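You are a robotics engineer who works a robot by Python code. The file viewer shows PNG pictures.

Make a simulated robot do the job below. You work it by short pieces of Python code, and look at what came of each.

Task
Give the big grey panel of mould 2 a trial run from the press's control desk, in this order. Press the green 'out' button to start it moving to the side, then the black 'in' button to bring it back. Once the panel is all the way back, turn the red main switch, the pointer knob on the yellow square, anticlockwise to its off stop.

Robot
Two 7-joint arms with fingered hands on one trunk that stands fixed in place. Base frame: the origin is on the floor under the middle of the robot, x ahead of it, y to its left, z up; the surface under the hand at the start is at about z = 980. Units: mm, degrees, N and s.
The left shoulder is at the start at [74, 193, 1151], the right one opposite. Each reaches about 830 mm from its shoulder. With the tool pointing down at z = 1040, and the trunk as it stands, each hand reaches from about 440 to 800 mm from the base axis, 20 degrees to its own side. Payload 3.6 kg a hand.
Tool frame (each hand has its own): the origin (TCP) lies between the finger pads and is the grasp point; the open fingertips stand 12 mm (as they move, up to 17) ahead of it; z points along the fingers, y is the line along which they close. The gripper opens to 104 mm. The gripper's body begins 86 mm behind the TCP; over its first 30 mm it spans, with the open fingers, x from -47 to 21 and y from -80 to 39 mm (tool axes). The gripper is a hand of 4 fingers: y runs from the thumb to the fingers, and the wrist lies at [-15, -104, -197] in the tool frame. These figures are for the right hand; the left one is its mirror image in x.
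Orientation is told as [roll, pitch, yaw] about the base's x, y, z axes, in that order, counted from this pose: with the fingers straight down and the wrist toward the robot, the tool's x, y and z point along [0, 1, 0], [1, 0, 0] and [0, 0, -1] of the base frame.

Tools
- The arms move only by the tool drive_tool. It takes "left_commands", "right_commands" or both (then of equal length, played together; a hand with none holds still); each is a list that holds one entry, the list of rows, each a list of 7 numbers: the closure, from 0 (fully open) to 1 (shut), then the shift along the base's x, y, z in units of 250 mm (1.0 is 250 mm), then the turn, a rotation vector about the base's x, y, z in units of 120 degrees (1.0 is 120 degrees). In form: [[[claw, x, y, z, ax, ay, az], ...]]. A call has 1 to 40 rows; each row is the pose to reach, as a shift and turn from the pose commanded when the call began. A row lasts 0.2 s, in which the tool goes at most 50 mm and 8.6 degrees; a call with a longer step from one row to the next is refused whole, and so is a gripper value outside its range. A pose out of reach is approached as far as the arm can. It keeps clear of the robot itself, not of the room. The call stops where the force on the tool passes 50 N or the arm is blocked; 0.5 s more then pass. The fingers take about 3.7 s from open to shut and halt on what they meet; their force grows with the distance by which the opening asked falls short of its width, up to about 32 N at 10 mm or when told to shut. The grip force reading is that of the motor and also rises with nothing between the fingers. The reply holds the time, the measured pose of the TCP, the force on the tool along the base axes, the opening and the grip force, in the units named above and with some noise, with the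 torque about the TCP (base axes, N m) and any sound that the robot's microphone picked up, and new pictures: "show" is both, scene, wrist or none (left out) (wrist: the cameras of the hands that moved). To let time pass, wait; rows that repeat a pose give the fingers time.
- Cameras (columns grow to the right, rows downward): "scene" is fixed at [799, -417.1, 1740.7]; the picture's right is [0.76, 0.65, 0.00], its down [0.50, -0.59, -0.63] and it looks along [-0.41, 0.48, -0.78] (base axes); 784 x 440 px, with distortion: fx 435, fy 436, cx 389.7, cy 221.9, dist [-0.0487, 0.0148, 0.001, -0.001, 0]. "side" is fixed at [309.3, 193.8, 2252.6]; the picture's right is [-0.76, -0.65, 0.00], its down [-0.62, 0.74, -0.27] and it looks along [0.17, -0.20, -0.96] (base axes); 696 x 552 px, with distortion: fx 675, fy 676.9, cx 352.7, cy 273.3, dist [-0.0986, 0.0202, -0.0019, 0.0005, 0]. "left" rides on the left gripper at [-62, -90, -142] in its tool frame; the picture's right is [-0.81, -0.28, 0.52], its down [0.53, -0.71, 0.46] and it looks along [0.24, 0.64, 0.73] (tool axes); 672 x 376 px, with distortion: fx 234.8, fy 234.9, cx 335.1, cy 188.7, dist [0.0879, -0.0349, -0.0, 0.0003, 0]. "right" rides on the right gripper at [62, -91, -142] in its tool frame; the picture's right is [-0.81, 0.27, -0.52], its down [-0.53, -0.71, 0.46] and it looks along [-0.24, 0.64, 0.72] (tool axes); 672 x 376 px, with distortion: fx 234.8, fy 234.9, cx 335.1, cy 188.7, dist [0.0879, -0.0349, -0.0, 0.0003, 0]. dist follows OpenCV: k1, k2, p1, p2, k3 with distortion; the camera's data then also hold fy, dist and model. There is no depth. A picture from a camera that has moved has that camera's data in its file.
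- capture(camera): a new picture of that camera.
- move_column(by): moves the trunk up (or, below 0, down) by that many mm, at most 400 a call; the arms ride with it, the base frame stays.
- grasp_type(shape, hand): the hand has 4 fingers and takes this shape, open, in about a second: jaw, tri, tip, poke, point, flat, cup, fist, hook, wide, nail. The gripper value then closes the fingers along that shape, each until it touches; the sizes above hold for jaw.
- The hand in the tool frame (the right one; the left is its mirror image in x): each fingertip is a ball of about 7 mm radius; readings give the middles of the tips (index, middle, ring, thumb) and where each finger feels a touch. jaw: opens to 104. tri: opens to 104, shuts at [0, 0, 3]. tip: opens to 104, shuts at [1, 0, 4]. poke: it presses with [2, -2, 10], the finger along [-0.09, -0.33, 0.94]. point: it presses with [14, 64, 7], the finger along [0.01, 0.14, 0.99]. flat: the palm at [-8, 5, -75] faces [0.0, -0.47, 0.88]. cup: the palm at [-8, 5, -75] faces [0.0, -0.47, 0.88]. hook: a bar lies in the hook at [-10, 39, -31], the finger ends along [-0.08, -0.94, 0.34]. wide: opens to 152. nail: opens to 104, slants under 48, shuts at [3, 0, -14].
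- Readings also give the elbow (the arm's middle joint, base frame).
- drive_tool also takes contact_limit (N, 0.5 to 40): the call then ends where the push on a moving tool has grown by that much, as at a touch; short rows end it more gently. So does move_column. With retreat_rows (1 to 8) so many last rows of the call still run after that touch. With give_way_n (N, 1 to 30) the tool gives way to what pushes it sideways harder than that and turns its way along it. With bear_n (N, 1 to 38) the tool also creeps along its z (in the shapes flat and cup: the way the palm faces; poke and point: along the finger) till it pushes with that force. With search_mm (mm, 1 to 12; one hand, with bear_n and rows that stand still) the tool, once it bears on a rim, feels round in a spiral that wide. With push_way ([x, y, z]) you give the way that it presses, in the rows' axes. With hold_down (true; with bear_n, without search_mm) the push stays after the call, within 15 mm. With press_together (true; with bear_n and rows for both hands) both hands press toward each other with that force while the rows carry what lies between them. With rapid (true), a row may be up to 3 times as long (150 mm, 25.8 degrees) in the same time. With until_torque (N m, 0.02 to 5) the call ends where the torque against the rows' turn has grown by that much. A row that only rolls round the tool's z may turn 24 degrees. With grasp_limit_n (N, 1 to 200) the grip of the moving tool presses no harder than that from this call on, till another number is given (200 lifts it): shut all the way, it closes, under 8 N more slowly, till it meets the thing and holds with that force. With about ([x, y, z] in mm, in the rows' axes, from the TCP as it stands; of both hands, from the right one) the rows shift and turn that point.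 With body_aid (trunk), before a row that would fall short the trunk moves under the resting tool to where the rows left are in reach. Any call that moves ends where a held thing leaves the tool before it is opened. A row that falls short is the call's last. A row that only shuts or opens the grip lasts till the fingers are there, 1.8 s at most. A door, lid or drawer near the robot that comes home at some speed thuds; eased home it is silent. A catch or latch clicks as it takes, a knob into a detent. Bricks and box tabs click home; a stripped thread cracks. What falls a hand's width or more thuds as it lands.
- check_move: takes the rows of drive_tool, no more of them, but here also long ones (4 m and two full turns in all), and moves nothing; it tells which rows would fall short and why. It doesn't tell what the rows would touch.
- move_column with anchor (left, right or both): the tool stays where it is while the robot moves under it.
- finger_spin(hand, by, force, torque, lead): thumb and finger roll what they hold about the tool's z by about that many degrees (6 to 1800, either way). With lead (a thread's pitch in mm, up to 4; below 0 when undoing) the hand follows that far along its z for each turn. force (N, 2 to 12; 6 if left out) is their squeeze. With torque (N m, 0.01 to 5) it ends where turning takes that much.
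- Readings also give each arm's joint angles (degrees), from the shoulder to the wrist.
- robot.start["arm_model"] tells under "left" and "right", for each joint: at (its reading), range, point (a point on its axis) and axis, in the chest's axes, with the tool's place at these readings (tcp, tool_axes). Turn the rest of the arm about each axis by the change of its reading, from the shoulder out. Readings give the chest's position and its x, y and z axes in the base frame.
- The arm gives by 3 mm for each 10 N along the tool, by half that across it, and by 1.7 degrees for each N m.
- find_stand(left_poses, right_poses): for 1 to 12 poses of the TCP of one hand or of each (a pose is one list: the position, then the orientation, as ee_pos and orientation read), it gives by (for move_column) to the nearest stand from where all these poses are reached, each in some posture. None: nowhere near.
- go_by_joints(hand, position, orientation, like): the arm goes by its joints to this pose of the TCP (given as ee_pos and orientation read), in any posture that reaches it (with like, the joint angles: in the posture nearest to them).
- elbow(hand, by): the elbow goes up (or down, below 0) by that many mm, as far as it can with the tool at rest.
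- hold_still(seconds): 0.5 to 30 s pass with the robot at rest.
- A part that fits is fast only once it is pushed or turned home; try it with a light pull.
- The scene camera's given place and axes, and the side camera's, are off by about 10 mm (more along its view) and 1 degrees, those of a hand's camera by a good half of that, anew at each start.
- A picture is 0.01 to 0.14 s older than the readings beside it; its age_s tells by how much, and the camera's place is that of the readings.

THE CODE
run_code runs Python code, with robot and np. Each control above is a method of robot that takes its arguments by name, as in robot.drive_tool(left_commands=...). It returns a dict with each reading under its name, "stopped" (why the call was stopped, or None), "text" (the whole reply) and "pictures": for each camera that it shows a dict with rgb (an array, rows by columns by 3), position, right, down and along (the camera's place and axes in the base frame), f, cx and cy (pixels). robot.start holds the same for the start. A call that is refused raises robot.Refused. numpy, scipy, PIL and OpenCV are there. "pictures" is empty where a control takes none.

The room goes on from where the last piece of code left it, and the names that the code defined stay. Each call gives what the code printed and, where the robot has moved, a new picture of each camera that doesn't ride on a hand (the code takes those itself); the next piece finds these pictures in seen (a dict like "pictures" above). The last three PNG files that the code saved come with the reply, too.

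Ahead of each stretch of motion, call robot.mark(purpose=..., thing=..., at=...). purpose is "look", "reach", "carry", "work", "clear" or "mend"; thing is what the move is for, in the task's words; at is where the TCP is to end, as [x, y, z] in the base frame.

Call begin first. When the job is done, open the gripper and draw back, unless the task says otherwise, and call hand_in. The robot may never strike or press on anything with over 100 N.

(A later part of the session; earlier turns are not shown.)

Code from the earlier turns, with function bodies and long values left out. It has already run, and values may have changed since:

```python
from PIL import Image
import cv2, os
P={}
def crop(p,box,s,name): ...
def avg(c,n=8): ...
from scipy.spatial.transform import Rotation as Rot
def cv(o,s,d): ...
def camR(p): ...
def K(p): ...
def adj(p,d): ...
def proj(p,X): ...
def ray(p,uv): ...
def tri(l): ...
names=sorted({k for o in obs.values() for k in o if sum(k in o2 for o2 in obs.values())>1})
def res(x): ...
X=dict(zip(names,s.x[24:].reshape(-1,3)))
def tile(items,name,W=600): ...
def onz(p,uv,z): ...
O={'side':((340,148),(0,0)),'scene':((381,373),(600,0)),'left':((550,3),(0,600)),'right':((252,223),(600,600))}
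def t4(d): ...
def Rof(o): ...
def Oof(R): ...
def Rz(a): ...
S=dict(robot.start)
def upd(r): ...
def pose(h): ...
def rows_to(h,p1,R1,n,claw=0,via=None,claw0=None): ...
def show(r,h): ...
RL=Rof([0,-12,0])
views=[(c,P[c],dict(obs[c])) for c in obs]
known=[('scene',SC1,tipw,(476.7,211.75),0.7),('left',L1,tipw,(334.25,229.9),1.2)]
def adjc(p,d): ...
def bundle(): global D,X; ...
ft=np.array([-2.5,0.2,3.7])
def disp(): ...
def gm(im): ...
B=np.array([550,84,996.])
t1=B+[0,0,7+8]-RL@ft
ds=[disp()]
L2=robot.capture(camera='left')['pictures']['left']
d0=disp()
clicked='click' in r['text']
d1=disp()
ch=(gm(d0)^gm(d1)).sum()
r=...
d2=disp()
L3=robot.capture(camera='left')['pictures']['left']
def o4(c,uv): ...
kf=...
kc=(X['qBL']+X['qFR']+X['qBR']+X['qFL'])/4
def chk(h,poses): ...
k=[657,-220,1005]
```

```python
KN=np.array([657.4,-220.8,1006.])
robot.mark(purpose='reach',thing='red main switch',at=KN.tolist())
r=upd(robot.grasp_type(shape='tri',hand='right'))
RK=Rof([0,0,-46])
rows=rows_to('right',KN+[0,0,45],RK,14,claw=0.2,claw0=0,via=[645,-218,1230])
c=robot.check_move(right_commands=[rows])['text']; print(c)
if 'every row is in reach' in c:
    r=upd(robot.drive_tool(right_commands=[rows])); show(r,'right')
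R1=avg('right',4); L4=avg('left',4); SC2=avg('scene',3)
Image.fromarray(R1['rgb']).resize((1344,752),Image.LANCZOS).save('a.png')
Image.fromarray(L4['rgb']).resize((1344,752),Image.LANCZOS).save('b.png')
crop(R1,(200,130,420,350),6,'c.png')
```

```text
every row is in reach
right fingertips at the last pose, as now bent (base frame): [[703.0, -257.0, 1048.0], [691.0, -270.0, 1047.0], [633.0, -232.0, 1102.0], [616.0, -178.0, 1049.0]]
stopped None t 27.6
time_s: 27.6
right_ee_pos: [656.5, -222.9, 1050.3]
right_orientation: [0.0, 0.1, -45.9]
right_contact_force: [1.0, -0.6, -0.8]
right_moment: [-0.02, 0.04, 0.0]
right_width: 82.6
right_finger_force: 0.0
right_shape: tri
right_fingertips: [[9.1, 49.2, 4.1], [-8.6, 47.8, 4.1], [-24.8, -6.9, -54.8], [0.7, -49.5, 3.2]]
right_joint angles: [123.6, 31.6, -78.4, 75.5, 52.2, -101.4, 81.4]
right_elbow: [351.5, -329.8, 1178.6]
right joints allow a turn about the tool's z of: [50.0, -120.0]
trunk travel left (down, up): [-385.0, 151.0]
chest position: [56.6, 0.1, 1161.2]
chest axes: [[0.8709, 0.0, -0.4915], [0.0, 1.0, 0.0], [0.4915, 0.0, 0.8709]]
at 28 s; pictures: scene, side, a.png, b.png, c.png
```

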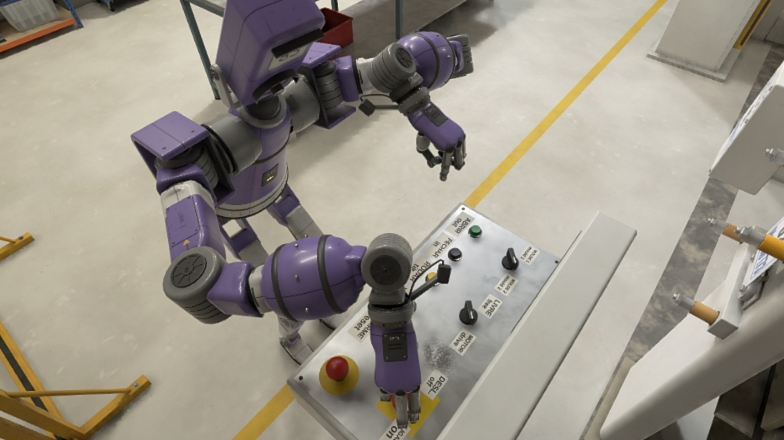

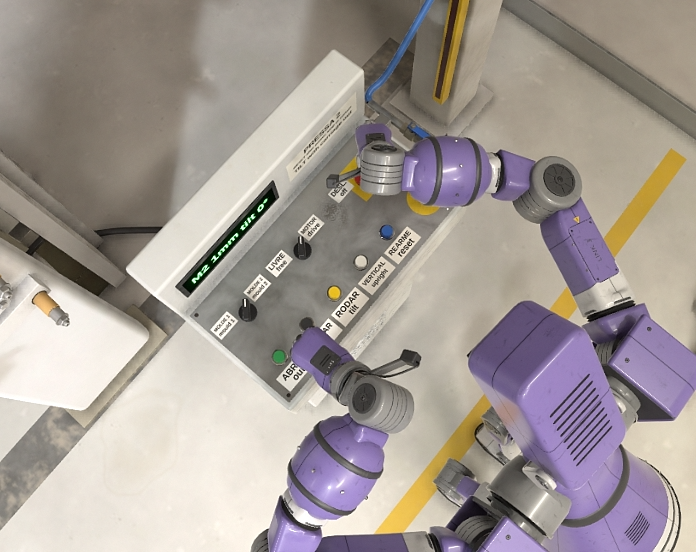

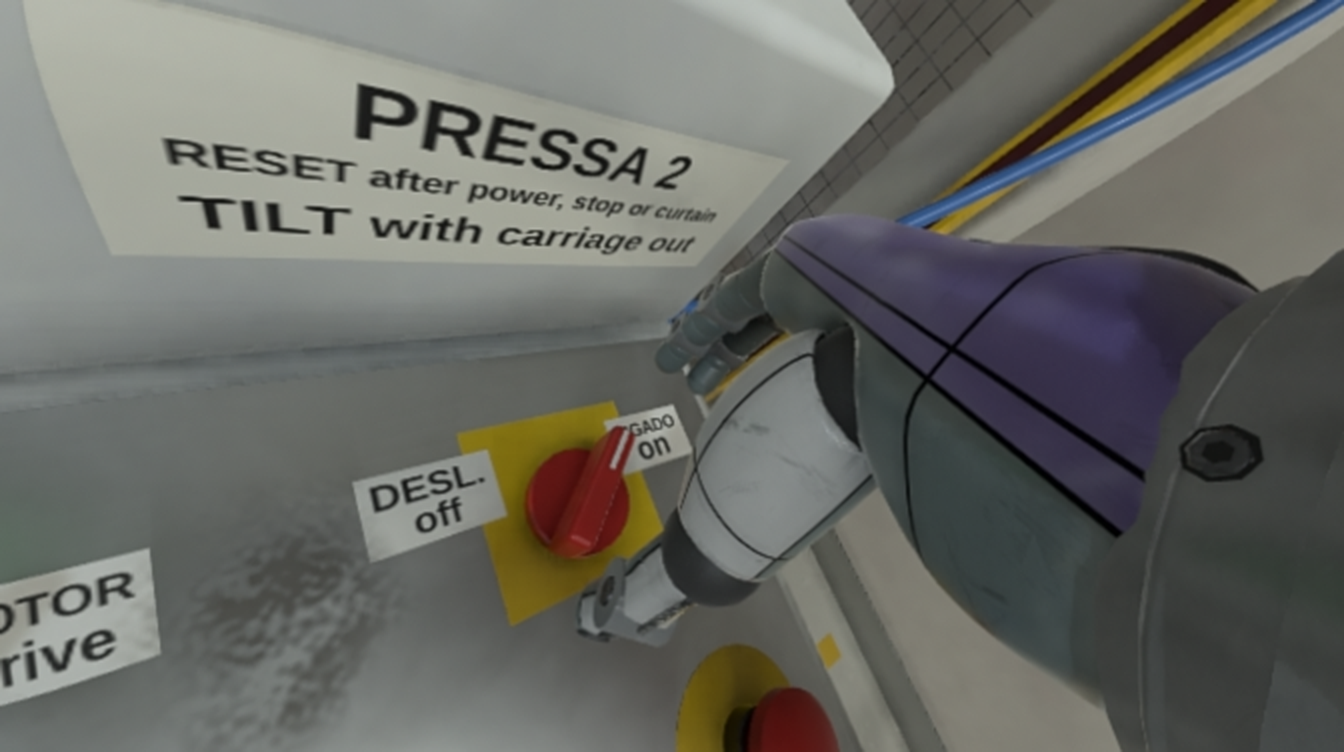

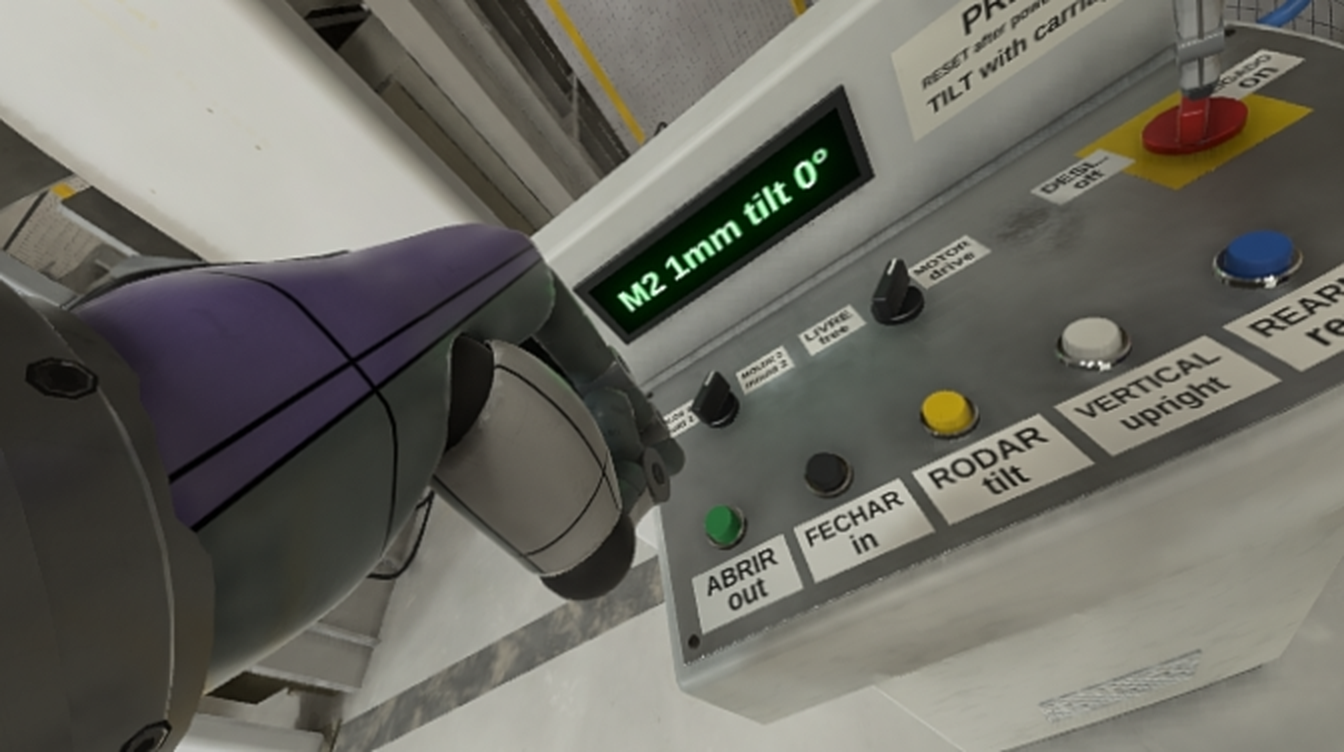

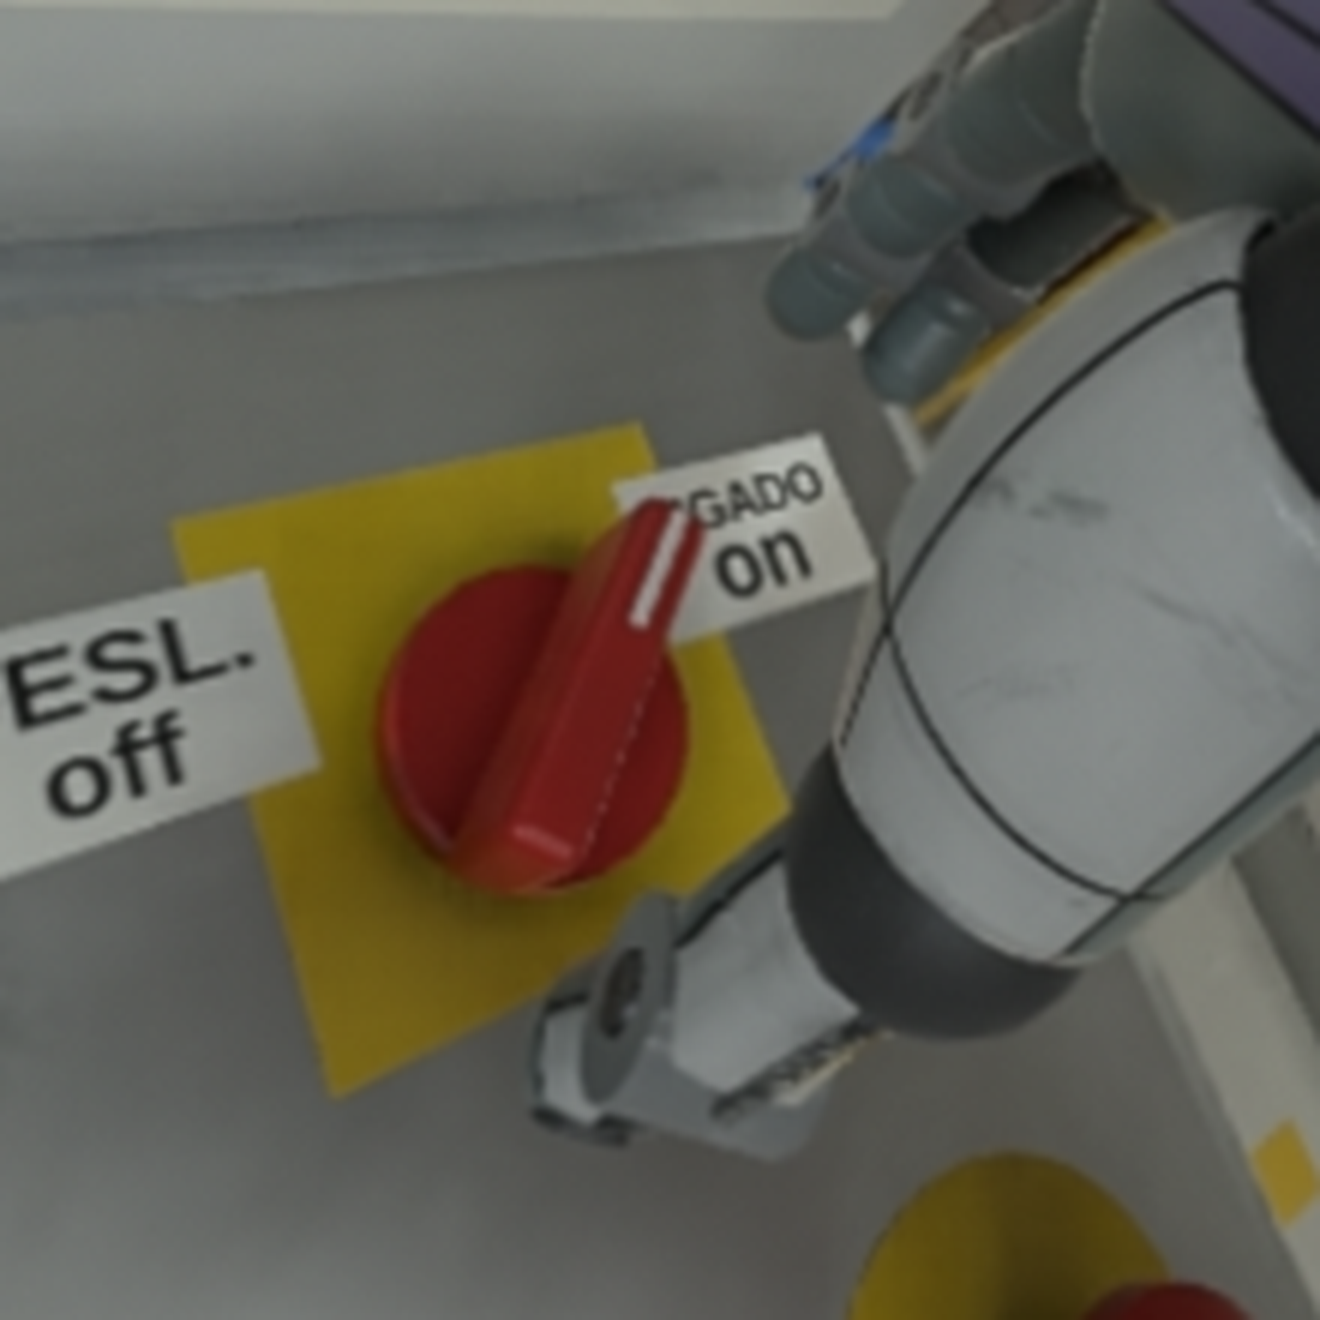

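```python
views.append(('right',R1,cv((200,130),6,dict(qBL=(171,521),qBR=(641,422),qFL=(333,1101),tip=(682,513),sin=(638,624),tail=(545,838),disc=(537,724)))))
pR,RRm=pose('right'); F=[pR+RRm@np.array(f) for f in S['right_fingertips']]
ob=cv((200,130),6,dict(i=(808,297),m=(905,362)))
print(proj(adjc(R1,D['right']),np.array(F[:2])),ob)
known+= [('right',R1,F[0],ob['i'],1.2),('right',R1,F[1],ob['m'],1.2)]
bundle()
for n in ['tip','sin','tail','disc']: print(n,RRm.T@(X[n]-pR))
print(proj(adjc(L4,D['left']),F[3])*2+1)
print(np.degrees(np.arctan2(*(X['tip']-X['tail'])[[1,0]])))
```

```text
[[334.07 176.12]
 [349.86 188.13]] {'i': (334.16666666666663, 179.0), 'm': (350.33333333333337, 189.83333333333334)}
49.51480865267771 238
[[ 0.38  1.19  7.27  0.41  1.19 -0.54]
 [ 1.94 -4.76 -1.43 -0.58  0.2  -0.96]
 [ 0.56  0.34  4.13  0.71 -0.14  0.54]
 [ 5.67  2.67  8.11  0.54 -0.5   0.04]]
b [ 551.59 -154.47  994.32] [0.76 0.77 1.33]
g [551.22 164.49 995.04] [1.11 0.84 1.44]
k [552.    84.59 993.32] [0.94 0.73 1.28]
qBL [ 704.65 -180.31  981.21] [0.83 0.79 1.41]
qBR [ 704.23 -259.49  982.74] [0.87 0.96 1.51]
qFL [ 625.11 -179.28  982.02] [0.74 0.73 1.31]
qFR [ 624.58 -258.59  982.73] [0.83 0.9  1.45]
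sBL [729.94 206.96 982.45] [1.31 0.95 1.51]
sFL [492.51 207.42 982.94] [1.13 1.06 1.7 ]
sFR [ 492.28 -306.67  983.93] [0.91 1.02 1.98]
w [551.76 -74.7  994.67] [0.78 0.72 1.3 ]
y [551.23   5.13 995.11] [0.82 0.71 1.19]
tip [ 678.33 -238.56 1015.71] [0.8  0.89 1.34]
sin [ 664.44 -224.53 1015.44] [0.77 0.85 1.33]
tail [ 642.45 -202.   1014.82] [0.74 0.81 1.37]
disc [ 659.2  -219.12  988.78] [0.78 0.85 1.45]
tip [ 4.77 26.5  34.54]
sin [ 4.57  6.76 34.84]
tail [  4.45 -24.72  35.52]
disc [ 4.56 -0.73 61.52]
[[1199.6    82.94]]
-45.53705456851061
at 28 s; pictures: none, as the robot has not moved
```

```python
KN=np.array([659.4,-219.4,1006.5])
robot.mark(purpose='reach',thing='red main switch',at=KN.tolist())
r=upd(robot.drive_tool(right_commands=[rows_to('right',KN+[-0.4,-1,0],RK,6,claw=0.3,claw0=0.2)])); show(r,'right')
pR,RRm=pose('right'); e=RRm.T@(KN-pR); print('err',e)
if abs(e[0])<2 and abs(e[1])<3 and abs(e[2])<3 and np.linalg.norm(S['right_contact_force'])<3:
    r=upd(robot.drive_tool(right_commands=[[[1,0,0,0,0,0,0]]],grasp_limit_n=18)); show(r,'right')
R2=avg('right',3); L5=avg('left',3)
tile([(R2,335,235,70),(L5,600,50,50)],'a.png',700)
```

```text
stopped None t 29.1
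time_s: 29.1
right_ee_pos: [658.3, -220.2, 1007.9]
right_orientation: [-0.1, 0.1, -45.8]
right_contact_force: [0.5, -1.0, -0.7]
right_moment: [0.0, 0.0, 0.0]
right_width: 73.0
right_finger_force: 0.0
right_shape: tri
right_fingertips: [[8.3, 43.8, 3.9], [-9.2, 42.5, 4.2], [-24.8, -6.9, -54.8], [0.1, -43.9, 3.4]]
right_joint angles: [119.6, 32.1, -80.5, 77.1, 50.7, -97.9, 84.8]
right_elbow: [353.5, -335.9, 1158.2]
right joints allow a turn about the tool's z of: [50.0, -120.0]
trunk travel left (down, up): [-385.0, 151.0]
chest position: [55.7, -0.3, 1162.3]
chest axes: [[0.8718, 0.0, -0.4899], [0.0, 1.0, 0.0], [0.4899, 0.0, 0.8718]]
err [1.35 0.2  1.4 ]
stopped None t 31.2
time_s: 31.2
right_ee_pos: [657.1, -218.0, 1007.9]
right_orientation: [0.0, 0.1, -46.0]
right_contact_force: [-4.2, 1.8, -0.6]
right_mean force: [-0.63, -0.15, 0.12]
right_moment: [-0.02, -0.01, -0.13]
right_width: 45.6
right_finger_force: 18.3
right_shape: tri
right_fingertips: [[9.8, 35.3, 3.4], [-9.8, 25.8, 3.0], [-25.6, -6.7, -61.2], [0.6, -28.2, 2.8]]
right_touch: [[7.1, 31.9, 3.3], [-5.2, 29.7, 1.3], -, [1.5, -23.2, 3.0]]
right_joint angles: [119.5, 32.2, -80.5, 77.2, 50.7, -98.0, 85.0]
right_elbow: [353.5, -335.9, 1158.2]
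right joints allow a turn about the tool's z of: [50.0, -120.0]
trunk travel left (down, up): [-385.0, 151.0]
chest position: [55.2, -0.2, 1162.3]
chest axes: [[0.872, 0.0, -0.4896], [0.0, 1.0, -0.0001], [0.4896, 0.0001, 0.872]]
(265, 165) 5.0
(550, 0) 7.0
at 31 s; pictures: scene, side, a.png
```

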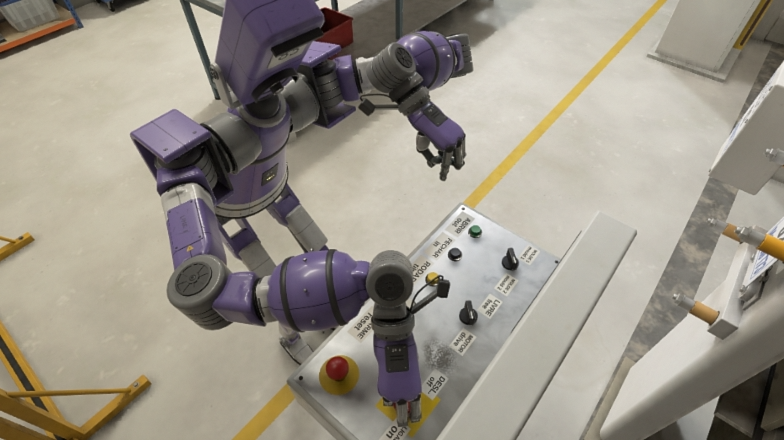

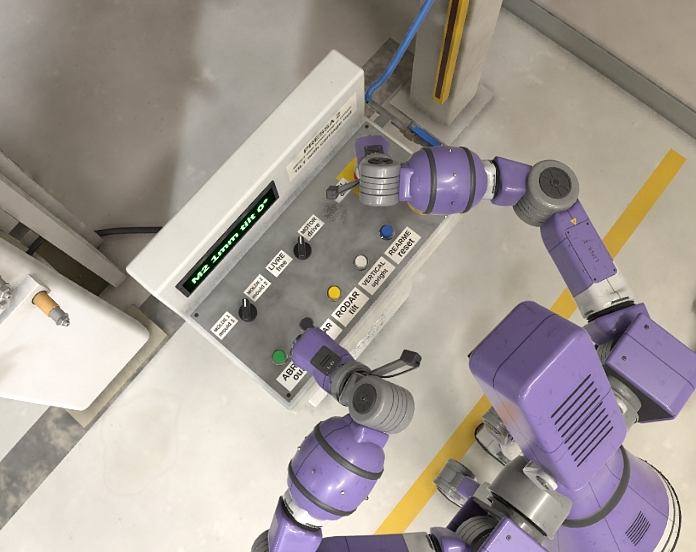

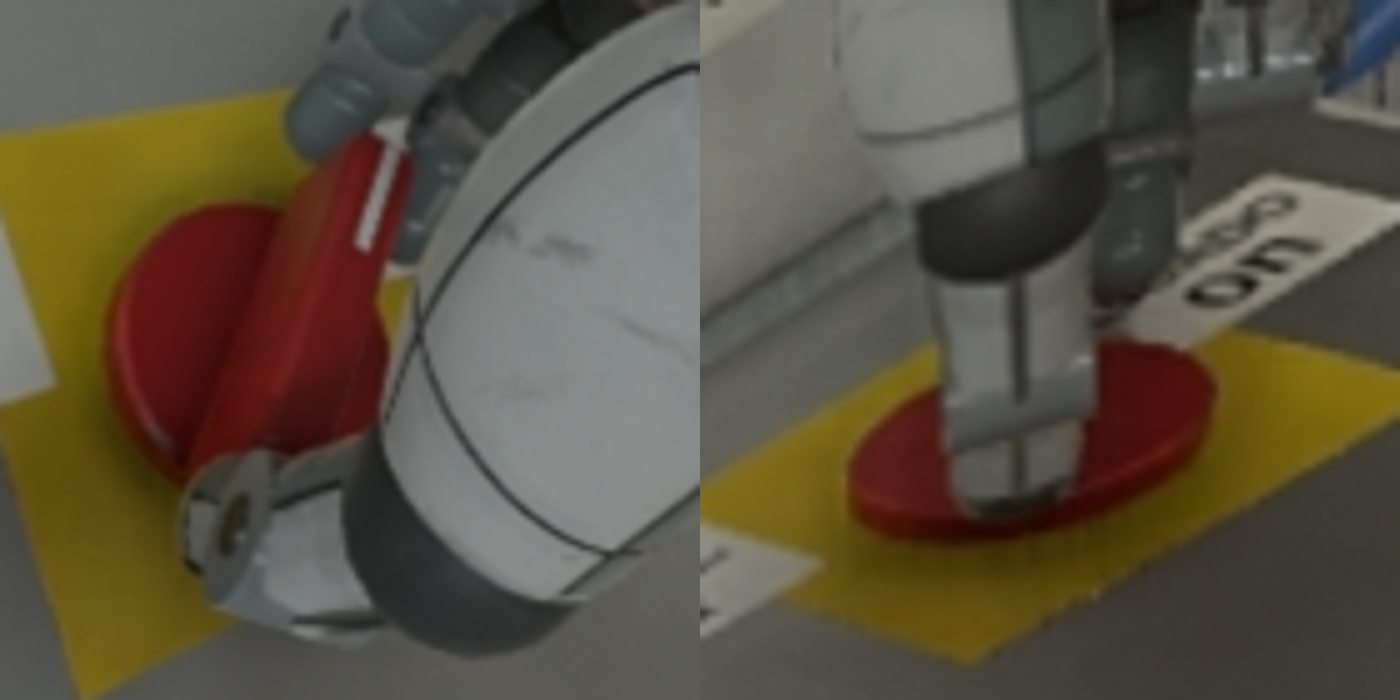

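```python
angs=[2,5]+list(range(10,86,5))+[88,90,92,94,96]
rows=[[1,0,0,0,0,0,a/120] for a in angs]
robot.mark(purpose='work',thing='red main switch',at=[658,-222,1008])
r=upd(robot.drive_tool(right_commands=[rows],about=[2.8,-1.6,0],until_torque=0.7)); show(r,'right')
R3=avg('right',3); L6=avg('left',3)
tile([(R3,335,235,90),(L6,600,50,50)],'a.png',700)
Image.fromarray(L6['rgb']).resize((1344,752),Image.LANCZOS).save('b.png')
```

```text
stopped None t 36.2
time_s: 36.2
right_ee_pos: [657.5, -224.6, 1007.4]
right_orientation: [0.3, 0.0, 49.3]
right_contact_force: [-5.7, -4.0, 0.1]
right_moment: [0.03, 0.06, -0.16]
right_width: 39.7
right_finger_force: 17.9
right_shape: tri
right_fingertips: [[11.4, 28.4, 4.1], [-9.8, 27.3, 3.0], [-24.4, -3.6, -65.0], [3.3, -26.6, 2.3]]
right_touch: [[5.9, 27.3, 2.8], [-6.1, 31.9, -0.5], -, [3.3, -21.6, 3.4]]
right_joint angles: [114.2, 40.5, -67.3, 61.3, 96.0, -73.0, -31.3]
right_elbow: [328.3, -375.0, 1138.4]
right joints allow a turn about the tool's z of: [150.0, -30.0]
trunk travel left (down, up): [-385.0, 151.0]
chest position: [56.3, 0.2, 1159.7]
chest axes: [[0.8705, 0.0002, -0.4922], [0.0, 1.0, 0.0005], [0.4922, -0.0004, 0.8705]]
heard: click
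(245, 145) 3.888888888888889
(550, 0) 7.0
at 36 s; pictures: scene, side, a.png, b.png
```

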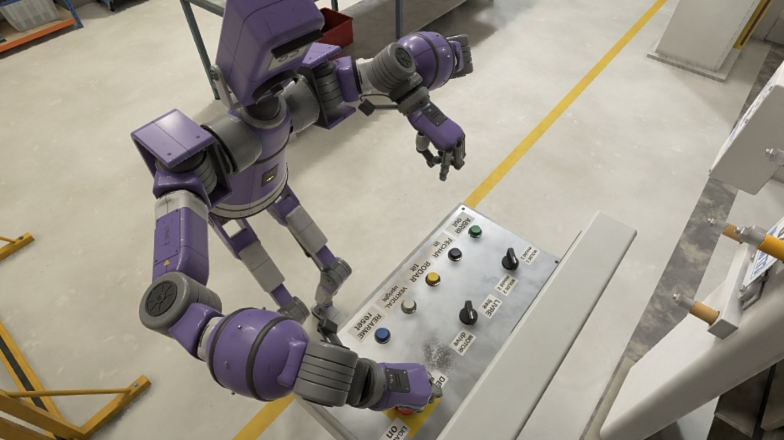

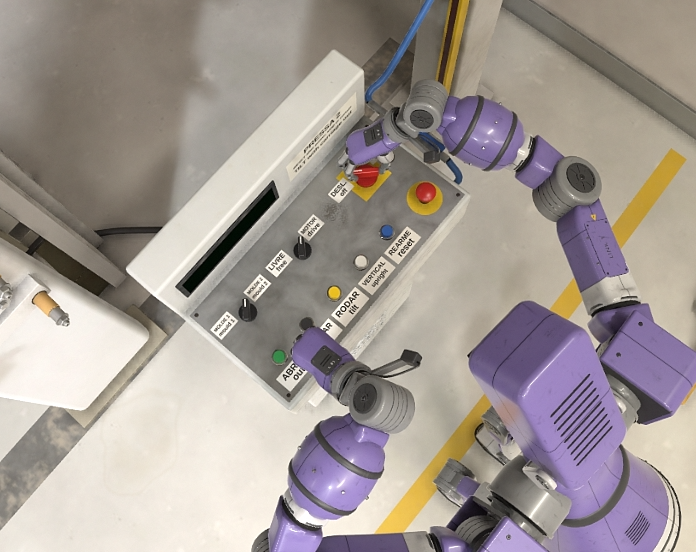

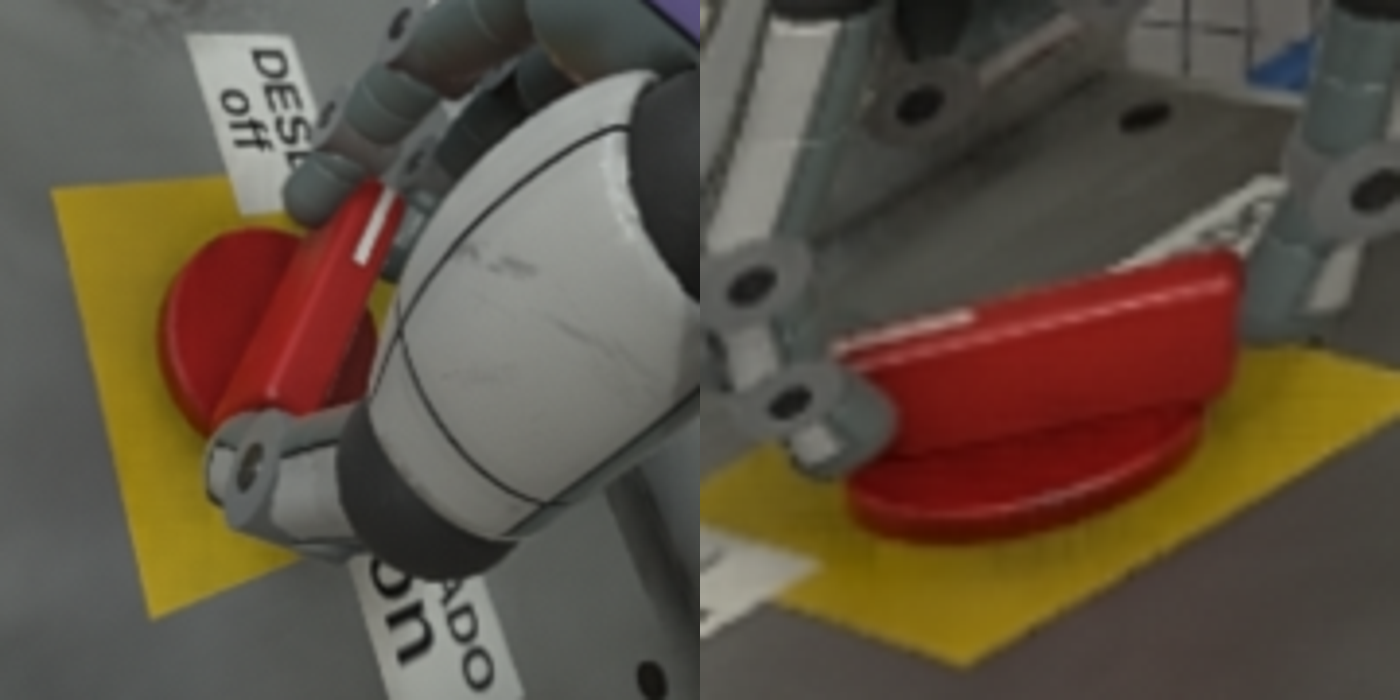

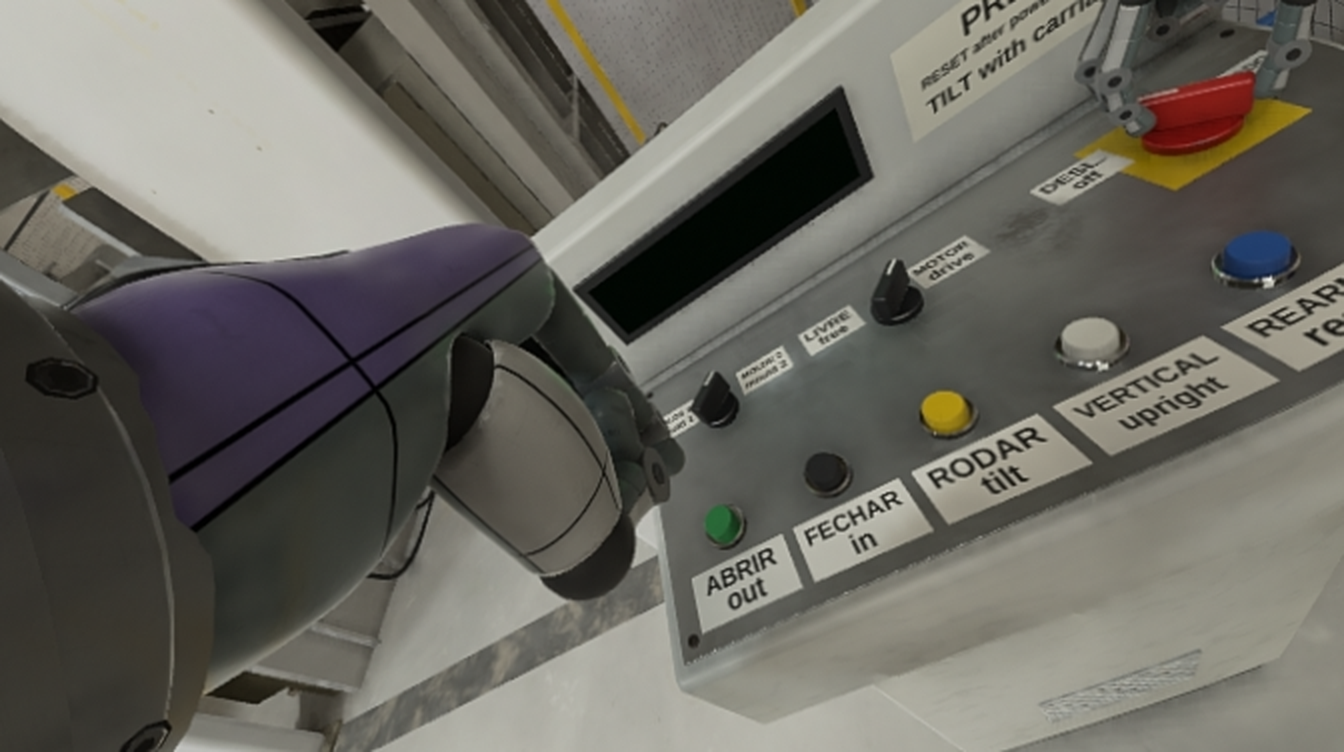

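```python
qa=adjc(R3,D['right']); qb=adjc(L6,D['left'])
a=cv((245,145),700/180,dict(tip=(389,191),sin=(360,263),tail=(290,410))); b=cv((550,0),7,dict(tip=(132,349),sin=(275,314),tail=(531,262)))
for q,o in ((qa,a),(qb,b)):
    w={n:onz(q,o[n],1015.4) for n in o}; print(w,np.degrees(np.arctan2(*(w['tip']-w['tail'])[[1,0]])),np.degrees(np.arctan2(*(w['tip']-w['sin'])[[1,0]])))
def topview(q,z,c=(659.3,-219.3),h=60,s=5):
    u=np.arange(-h,h,1/s); yy,xx=np.meshgrid(c[1]-u,c[0]-u)
    uv=proj(q,np.c_[xx.ravel(),yy.ravel(),np.full(xx.size,z)]).reshape(*xx.shape,2).astype(np.float32)
    return cv2.remap(q['rgb'],uv[...,0],uv[...,1],cv2.INTER_CUBIC)
Image.fromarray(np.hstack([topview(adjc(R1,D['right']),1015.4),topview(qa,1015.4)])).save('a.png')
```

```text
{'tip': array([ 677.91, -202.87, 1015.4 ]), 'sin': array([ 664.83, -216.62, 1015.4 ]), 'tail': array([ 641.17, -238.96, 1015.4 ])} 44.484954124510296 46.42917076752501
{'tip': array([ 678.02, -201.67, 1015.4 ]), 'sin': array([ 664.96, -214.89, 1015.4 ]), 'tail': array([ 641.6 , -235.93, 1015.4 ])} 43.24490478658165 45.35350436385201
at 36 s; pictures: a.png
```

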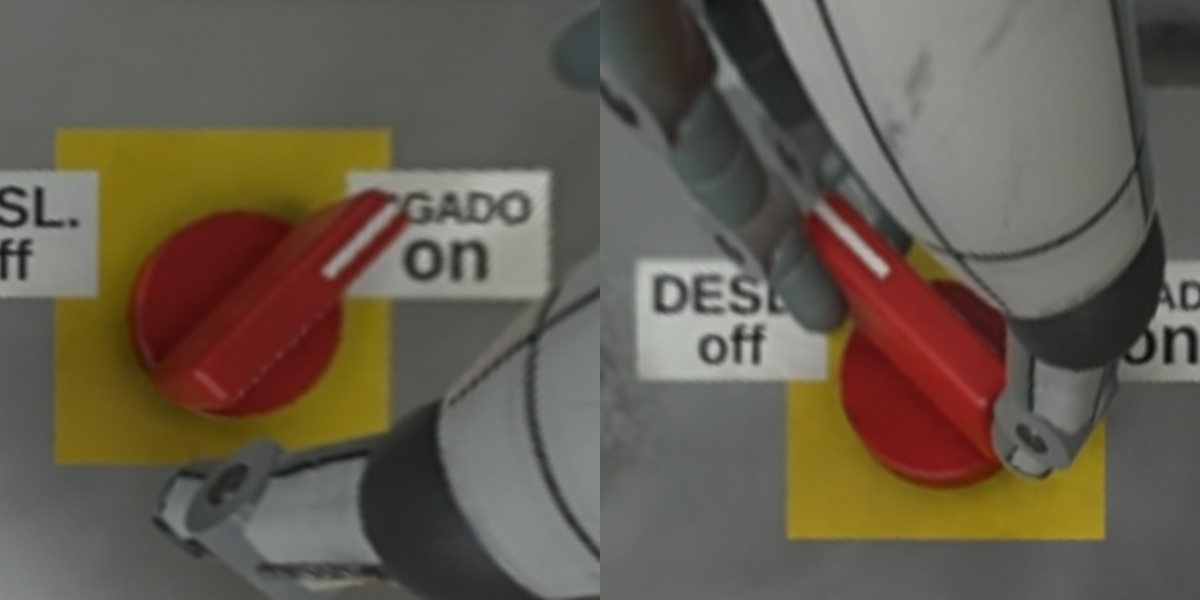

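```python
end=np.array([530,-200,1190.])
robot.mark(purpose='clear',thing='red main switch',at=end.tolist())
r=upd(robot.drive_tool(right_commands=[[[0.25,0,0,0,0,0,0]]])); show(r,'right')
if S['right_width']>68 and np.linalg.norm(S['right_contact_force'])<3:
    p0,_=pose('right')
    rows=rows_to('right',end,Rof([0,0,15]),11,claw=0,claw0=0.25,via=p0+[0,0,150])
    n=len(rows); full=np.array(rows[-1][4:])
    for i,row in enumerate(rows):
        t=max(0,(i+1-2)/(n-2)); row[4:]=map(float,full*t*t*(3-2*t))
    c=robot.check_move(right_commands=[rows])['text']; print(c)
    if 'every row is in reach' in c:
        r=upd(robot.drive_tool(right_commands=[rows])); show(r,'right')
L7=avg('left',3); R4=avg('right',3); SD=avg('side',3); SC=avg('scene',3)
Image.fromarray(np.hstack([topview(adjc(R4,D['right']),1015.4),topview(adjc(SD,D['side']),1015.4)])).save('a.png')
crop(SD,(160,100,480,420),3,'b.png')
Image.fromarray(np.hstack([P['scene']['rgb'][40:260,664:784],SC['rgb'][40:260,664:784]])).resize((960,880),Image.LANCZOS).save('c.png')
```

```text
stopped None t 38.3
time_s: 38.3
right_ee_pos: [657.6, -224.5, 1007.5]
right_orientation: [0.4, 0.0, 49.1]
right_contact_force: [0.6, 0.1, 0.0]
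right_mean force: [-1.72, -1.1, 0.01]
right_moment: [0.0, 0.0, -0.03]
right_width: 76.1
right_finger_force: 0.1
right_shape: tri
right_fingertips: [[9.0, 46.6, 3.9], [-9.3, 46.9, 4.4], [-24.6, -6.8, -54.8], [-0.8, -46.9, 2.9]]
right_joint angles: [114.1, 40.7, -67.2, 61.5, 96.0, -73.0, -31.0]
right_elbow: [329.5, -375.9, 1135.6]
right joints allow a turn about the tool's z of: [150.0, -30.0]
trunk travel left (down, up): [-383.0, 153.0]
chest position: [55.7, 0.7, 1158.3]
chest axes: [[0.8702, 0.0, -0.4928], [0.0, 1.0, -0.0001], [0.4928, 0.0001, 0.8702]]
every row is in reach
right fingertips at the last pose, as now bent (base frame): [[575.0, -177.0, 1186.0], [581.0, -194.0, 1186.0], [533.0, -224.0, 1245.0], [488.0, -211.0, 1187.0]]
stopped None t 41.0
time_s: 41.0
right_ee_pos: [532.2, -199.7, 1189.7]
right_orientation: [-0.4, -0.3, 15.6]
right_contact_force: [0.1, -0.1, 0.6]
right_moment: [0.01, 0.03, 0.0]
right_width: 95.2
right_finger_force: 0.0
right_shape: tri
right_fingertips: [[8.9, 58.6, 2.3], [-8.7, 58.4, 4.3], [-24.6, -6.8, -54.8], [-0.6, -58.8, 0.9]]
right_joint angles: [136.8, 51.6, -67.8, 99.0, 85.9, -92.1, 32.1]
right_elbow: [276.7, -419.6, 1223.0]
right joints allow a turn about the tool's z of: [130.0, -90.0]
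trunk travel left (down, up): [-383.0, 153.0]
chest position: [55.8, 0.6, 1157.8]
chest axes: [[0.8698, 0.0, -0.4934], [0.0, 1.0, 0.0], [0.4934, 0.0, 0.8698]]
at 44 s; pictures: scene, side, a.png, b.png, c.png
```

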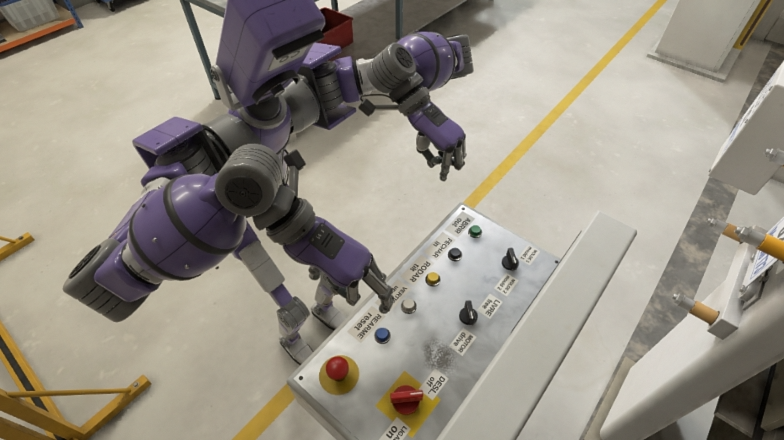

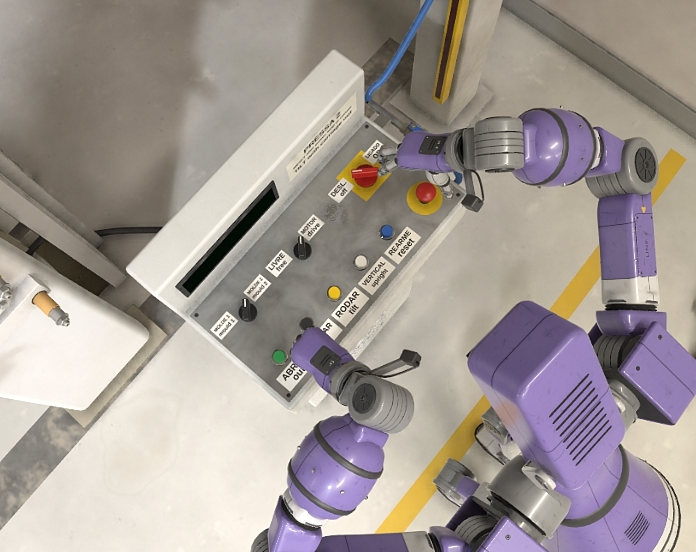

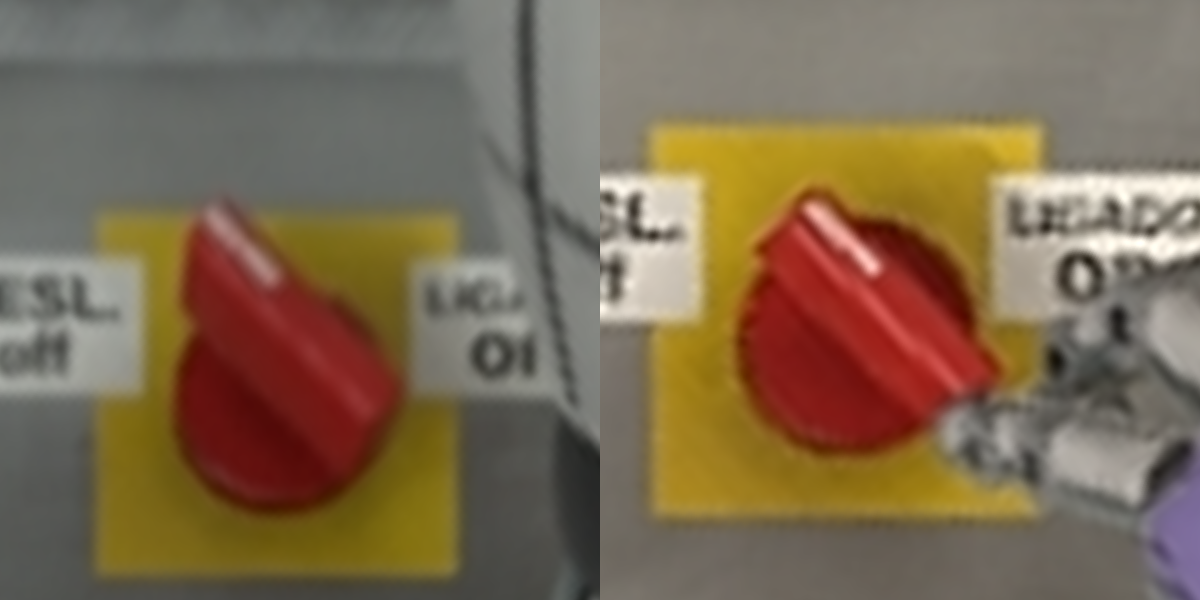

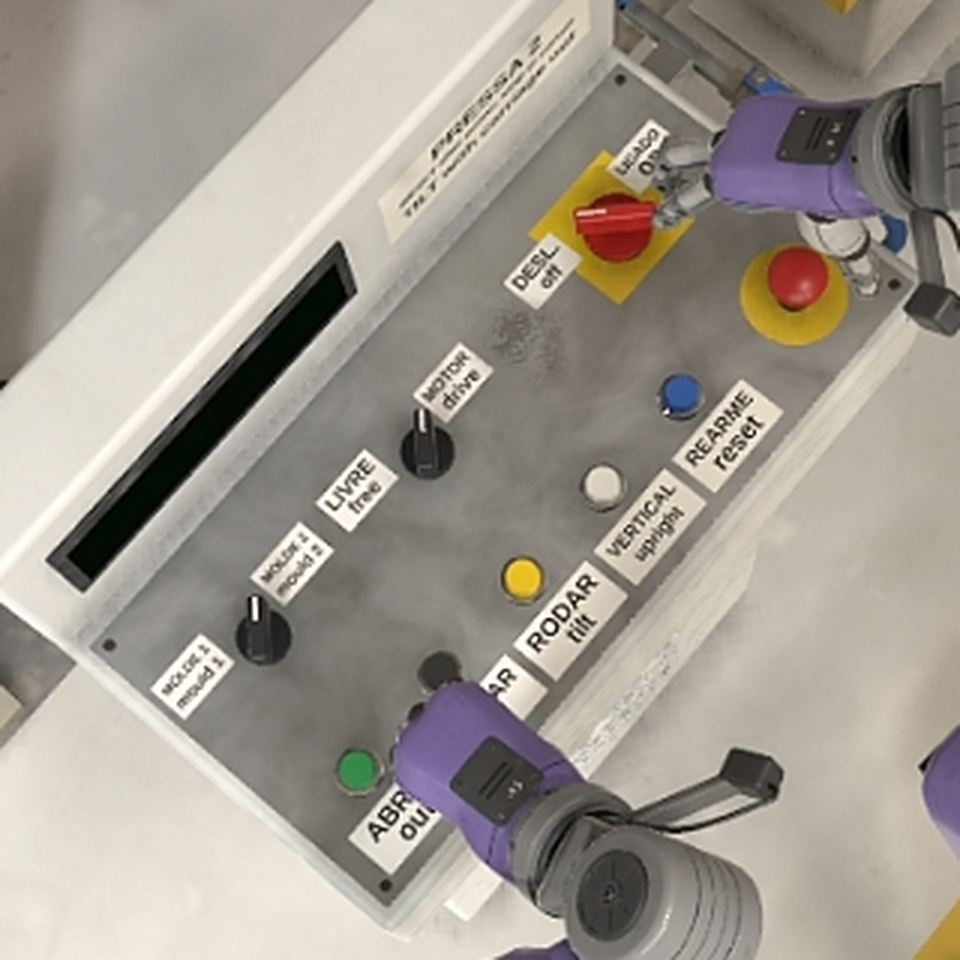

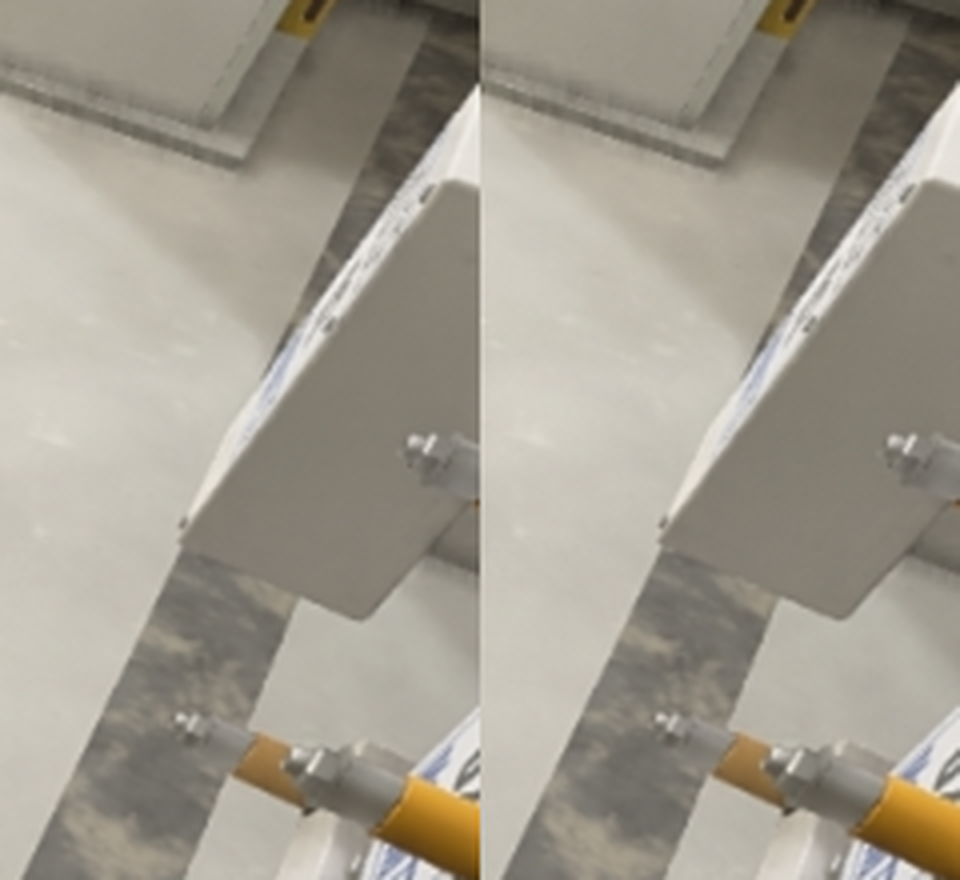

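```python
R5=avg('right',4); L8=avg('left',4)
u=proj(adjc(R5,D['right']),[659,-219,1010])[0]
tile([(L6,598,55,35),(L8,598,55,35),(SC,406,398,25),(R5,u[0],u[1],30)],'a.png')
Image.fromarray(np.hstack([topview(adjc(R5,D['right']),1015.4),topview(adjc(SC,D['scene']),1015.4),topview(adjc(L8,D['left']),1015.4)])).save('b.png')
```

```text
(563, 20) 8.571428571428571
(563, 20) 8.571428571428571
(381, 373) 12.0
(289, 192) 10.0
at 47 s; pictures: a.png, b.png
```

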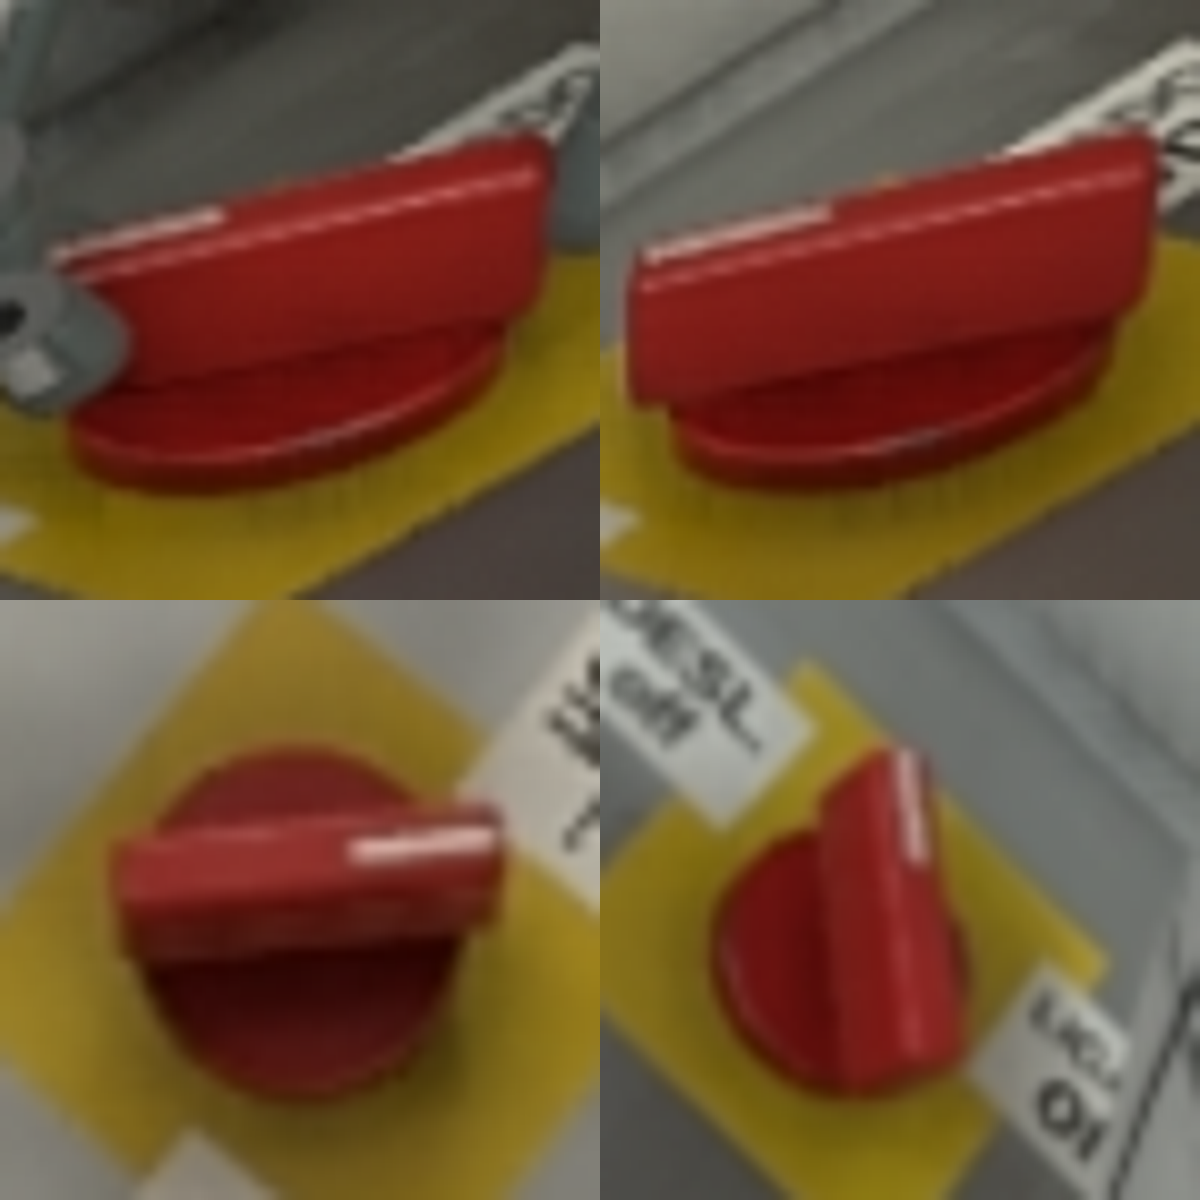

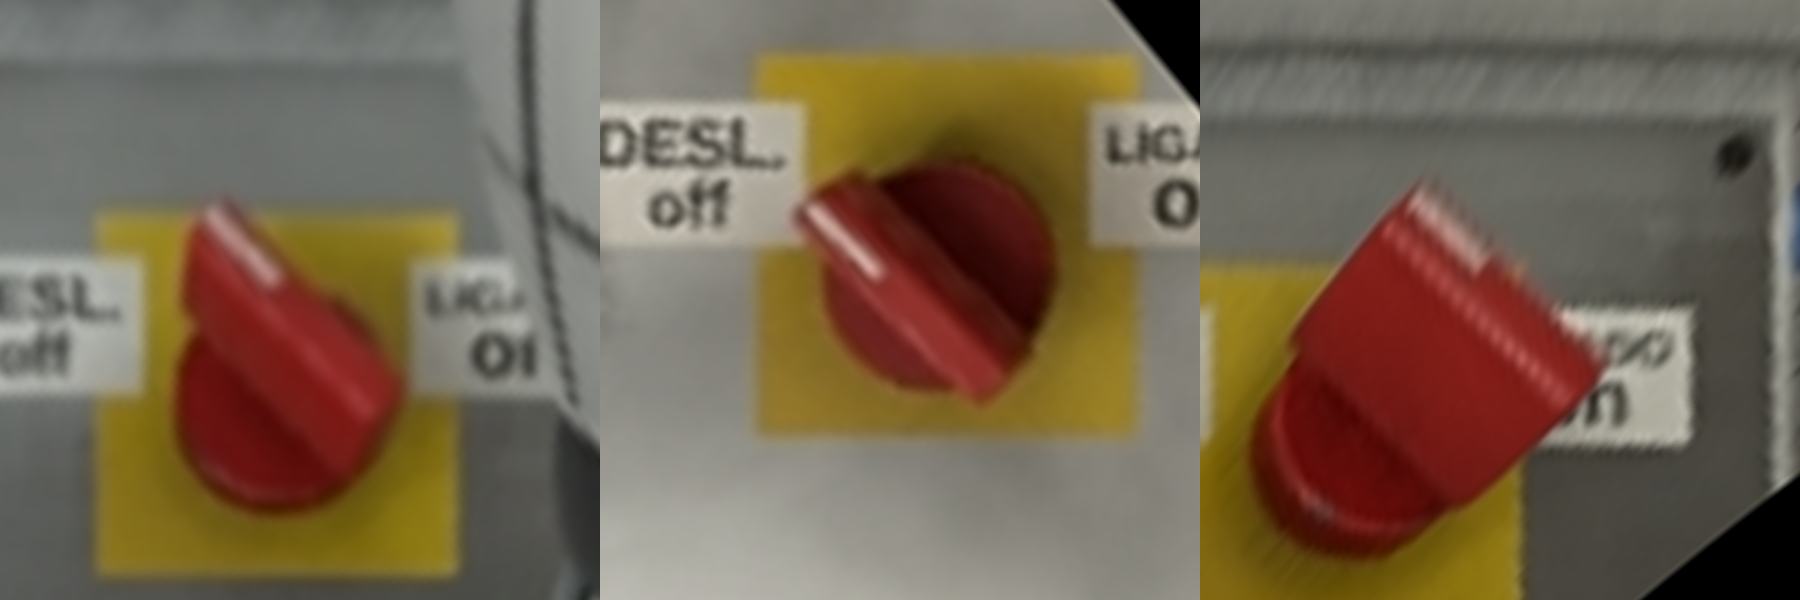

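Request:
hand_in()

```text
Handed in.
```

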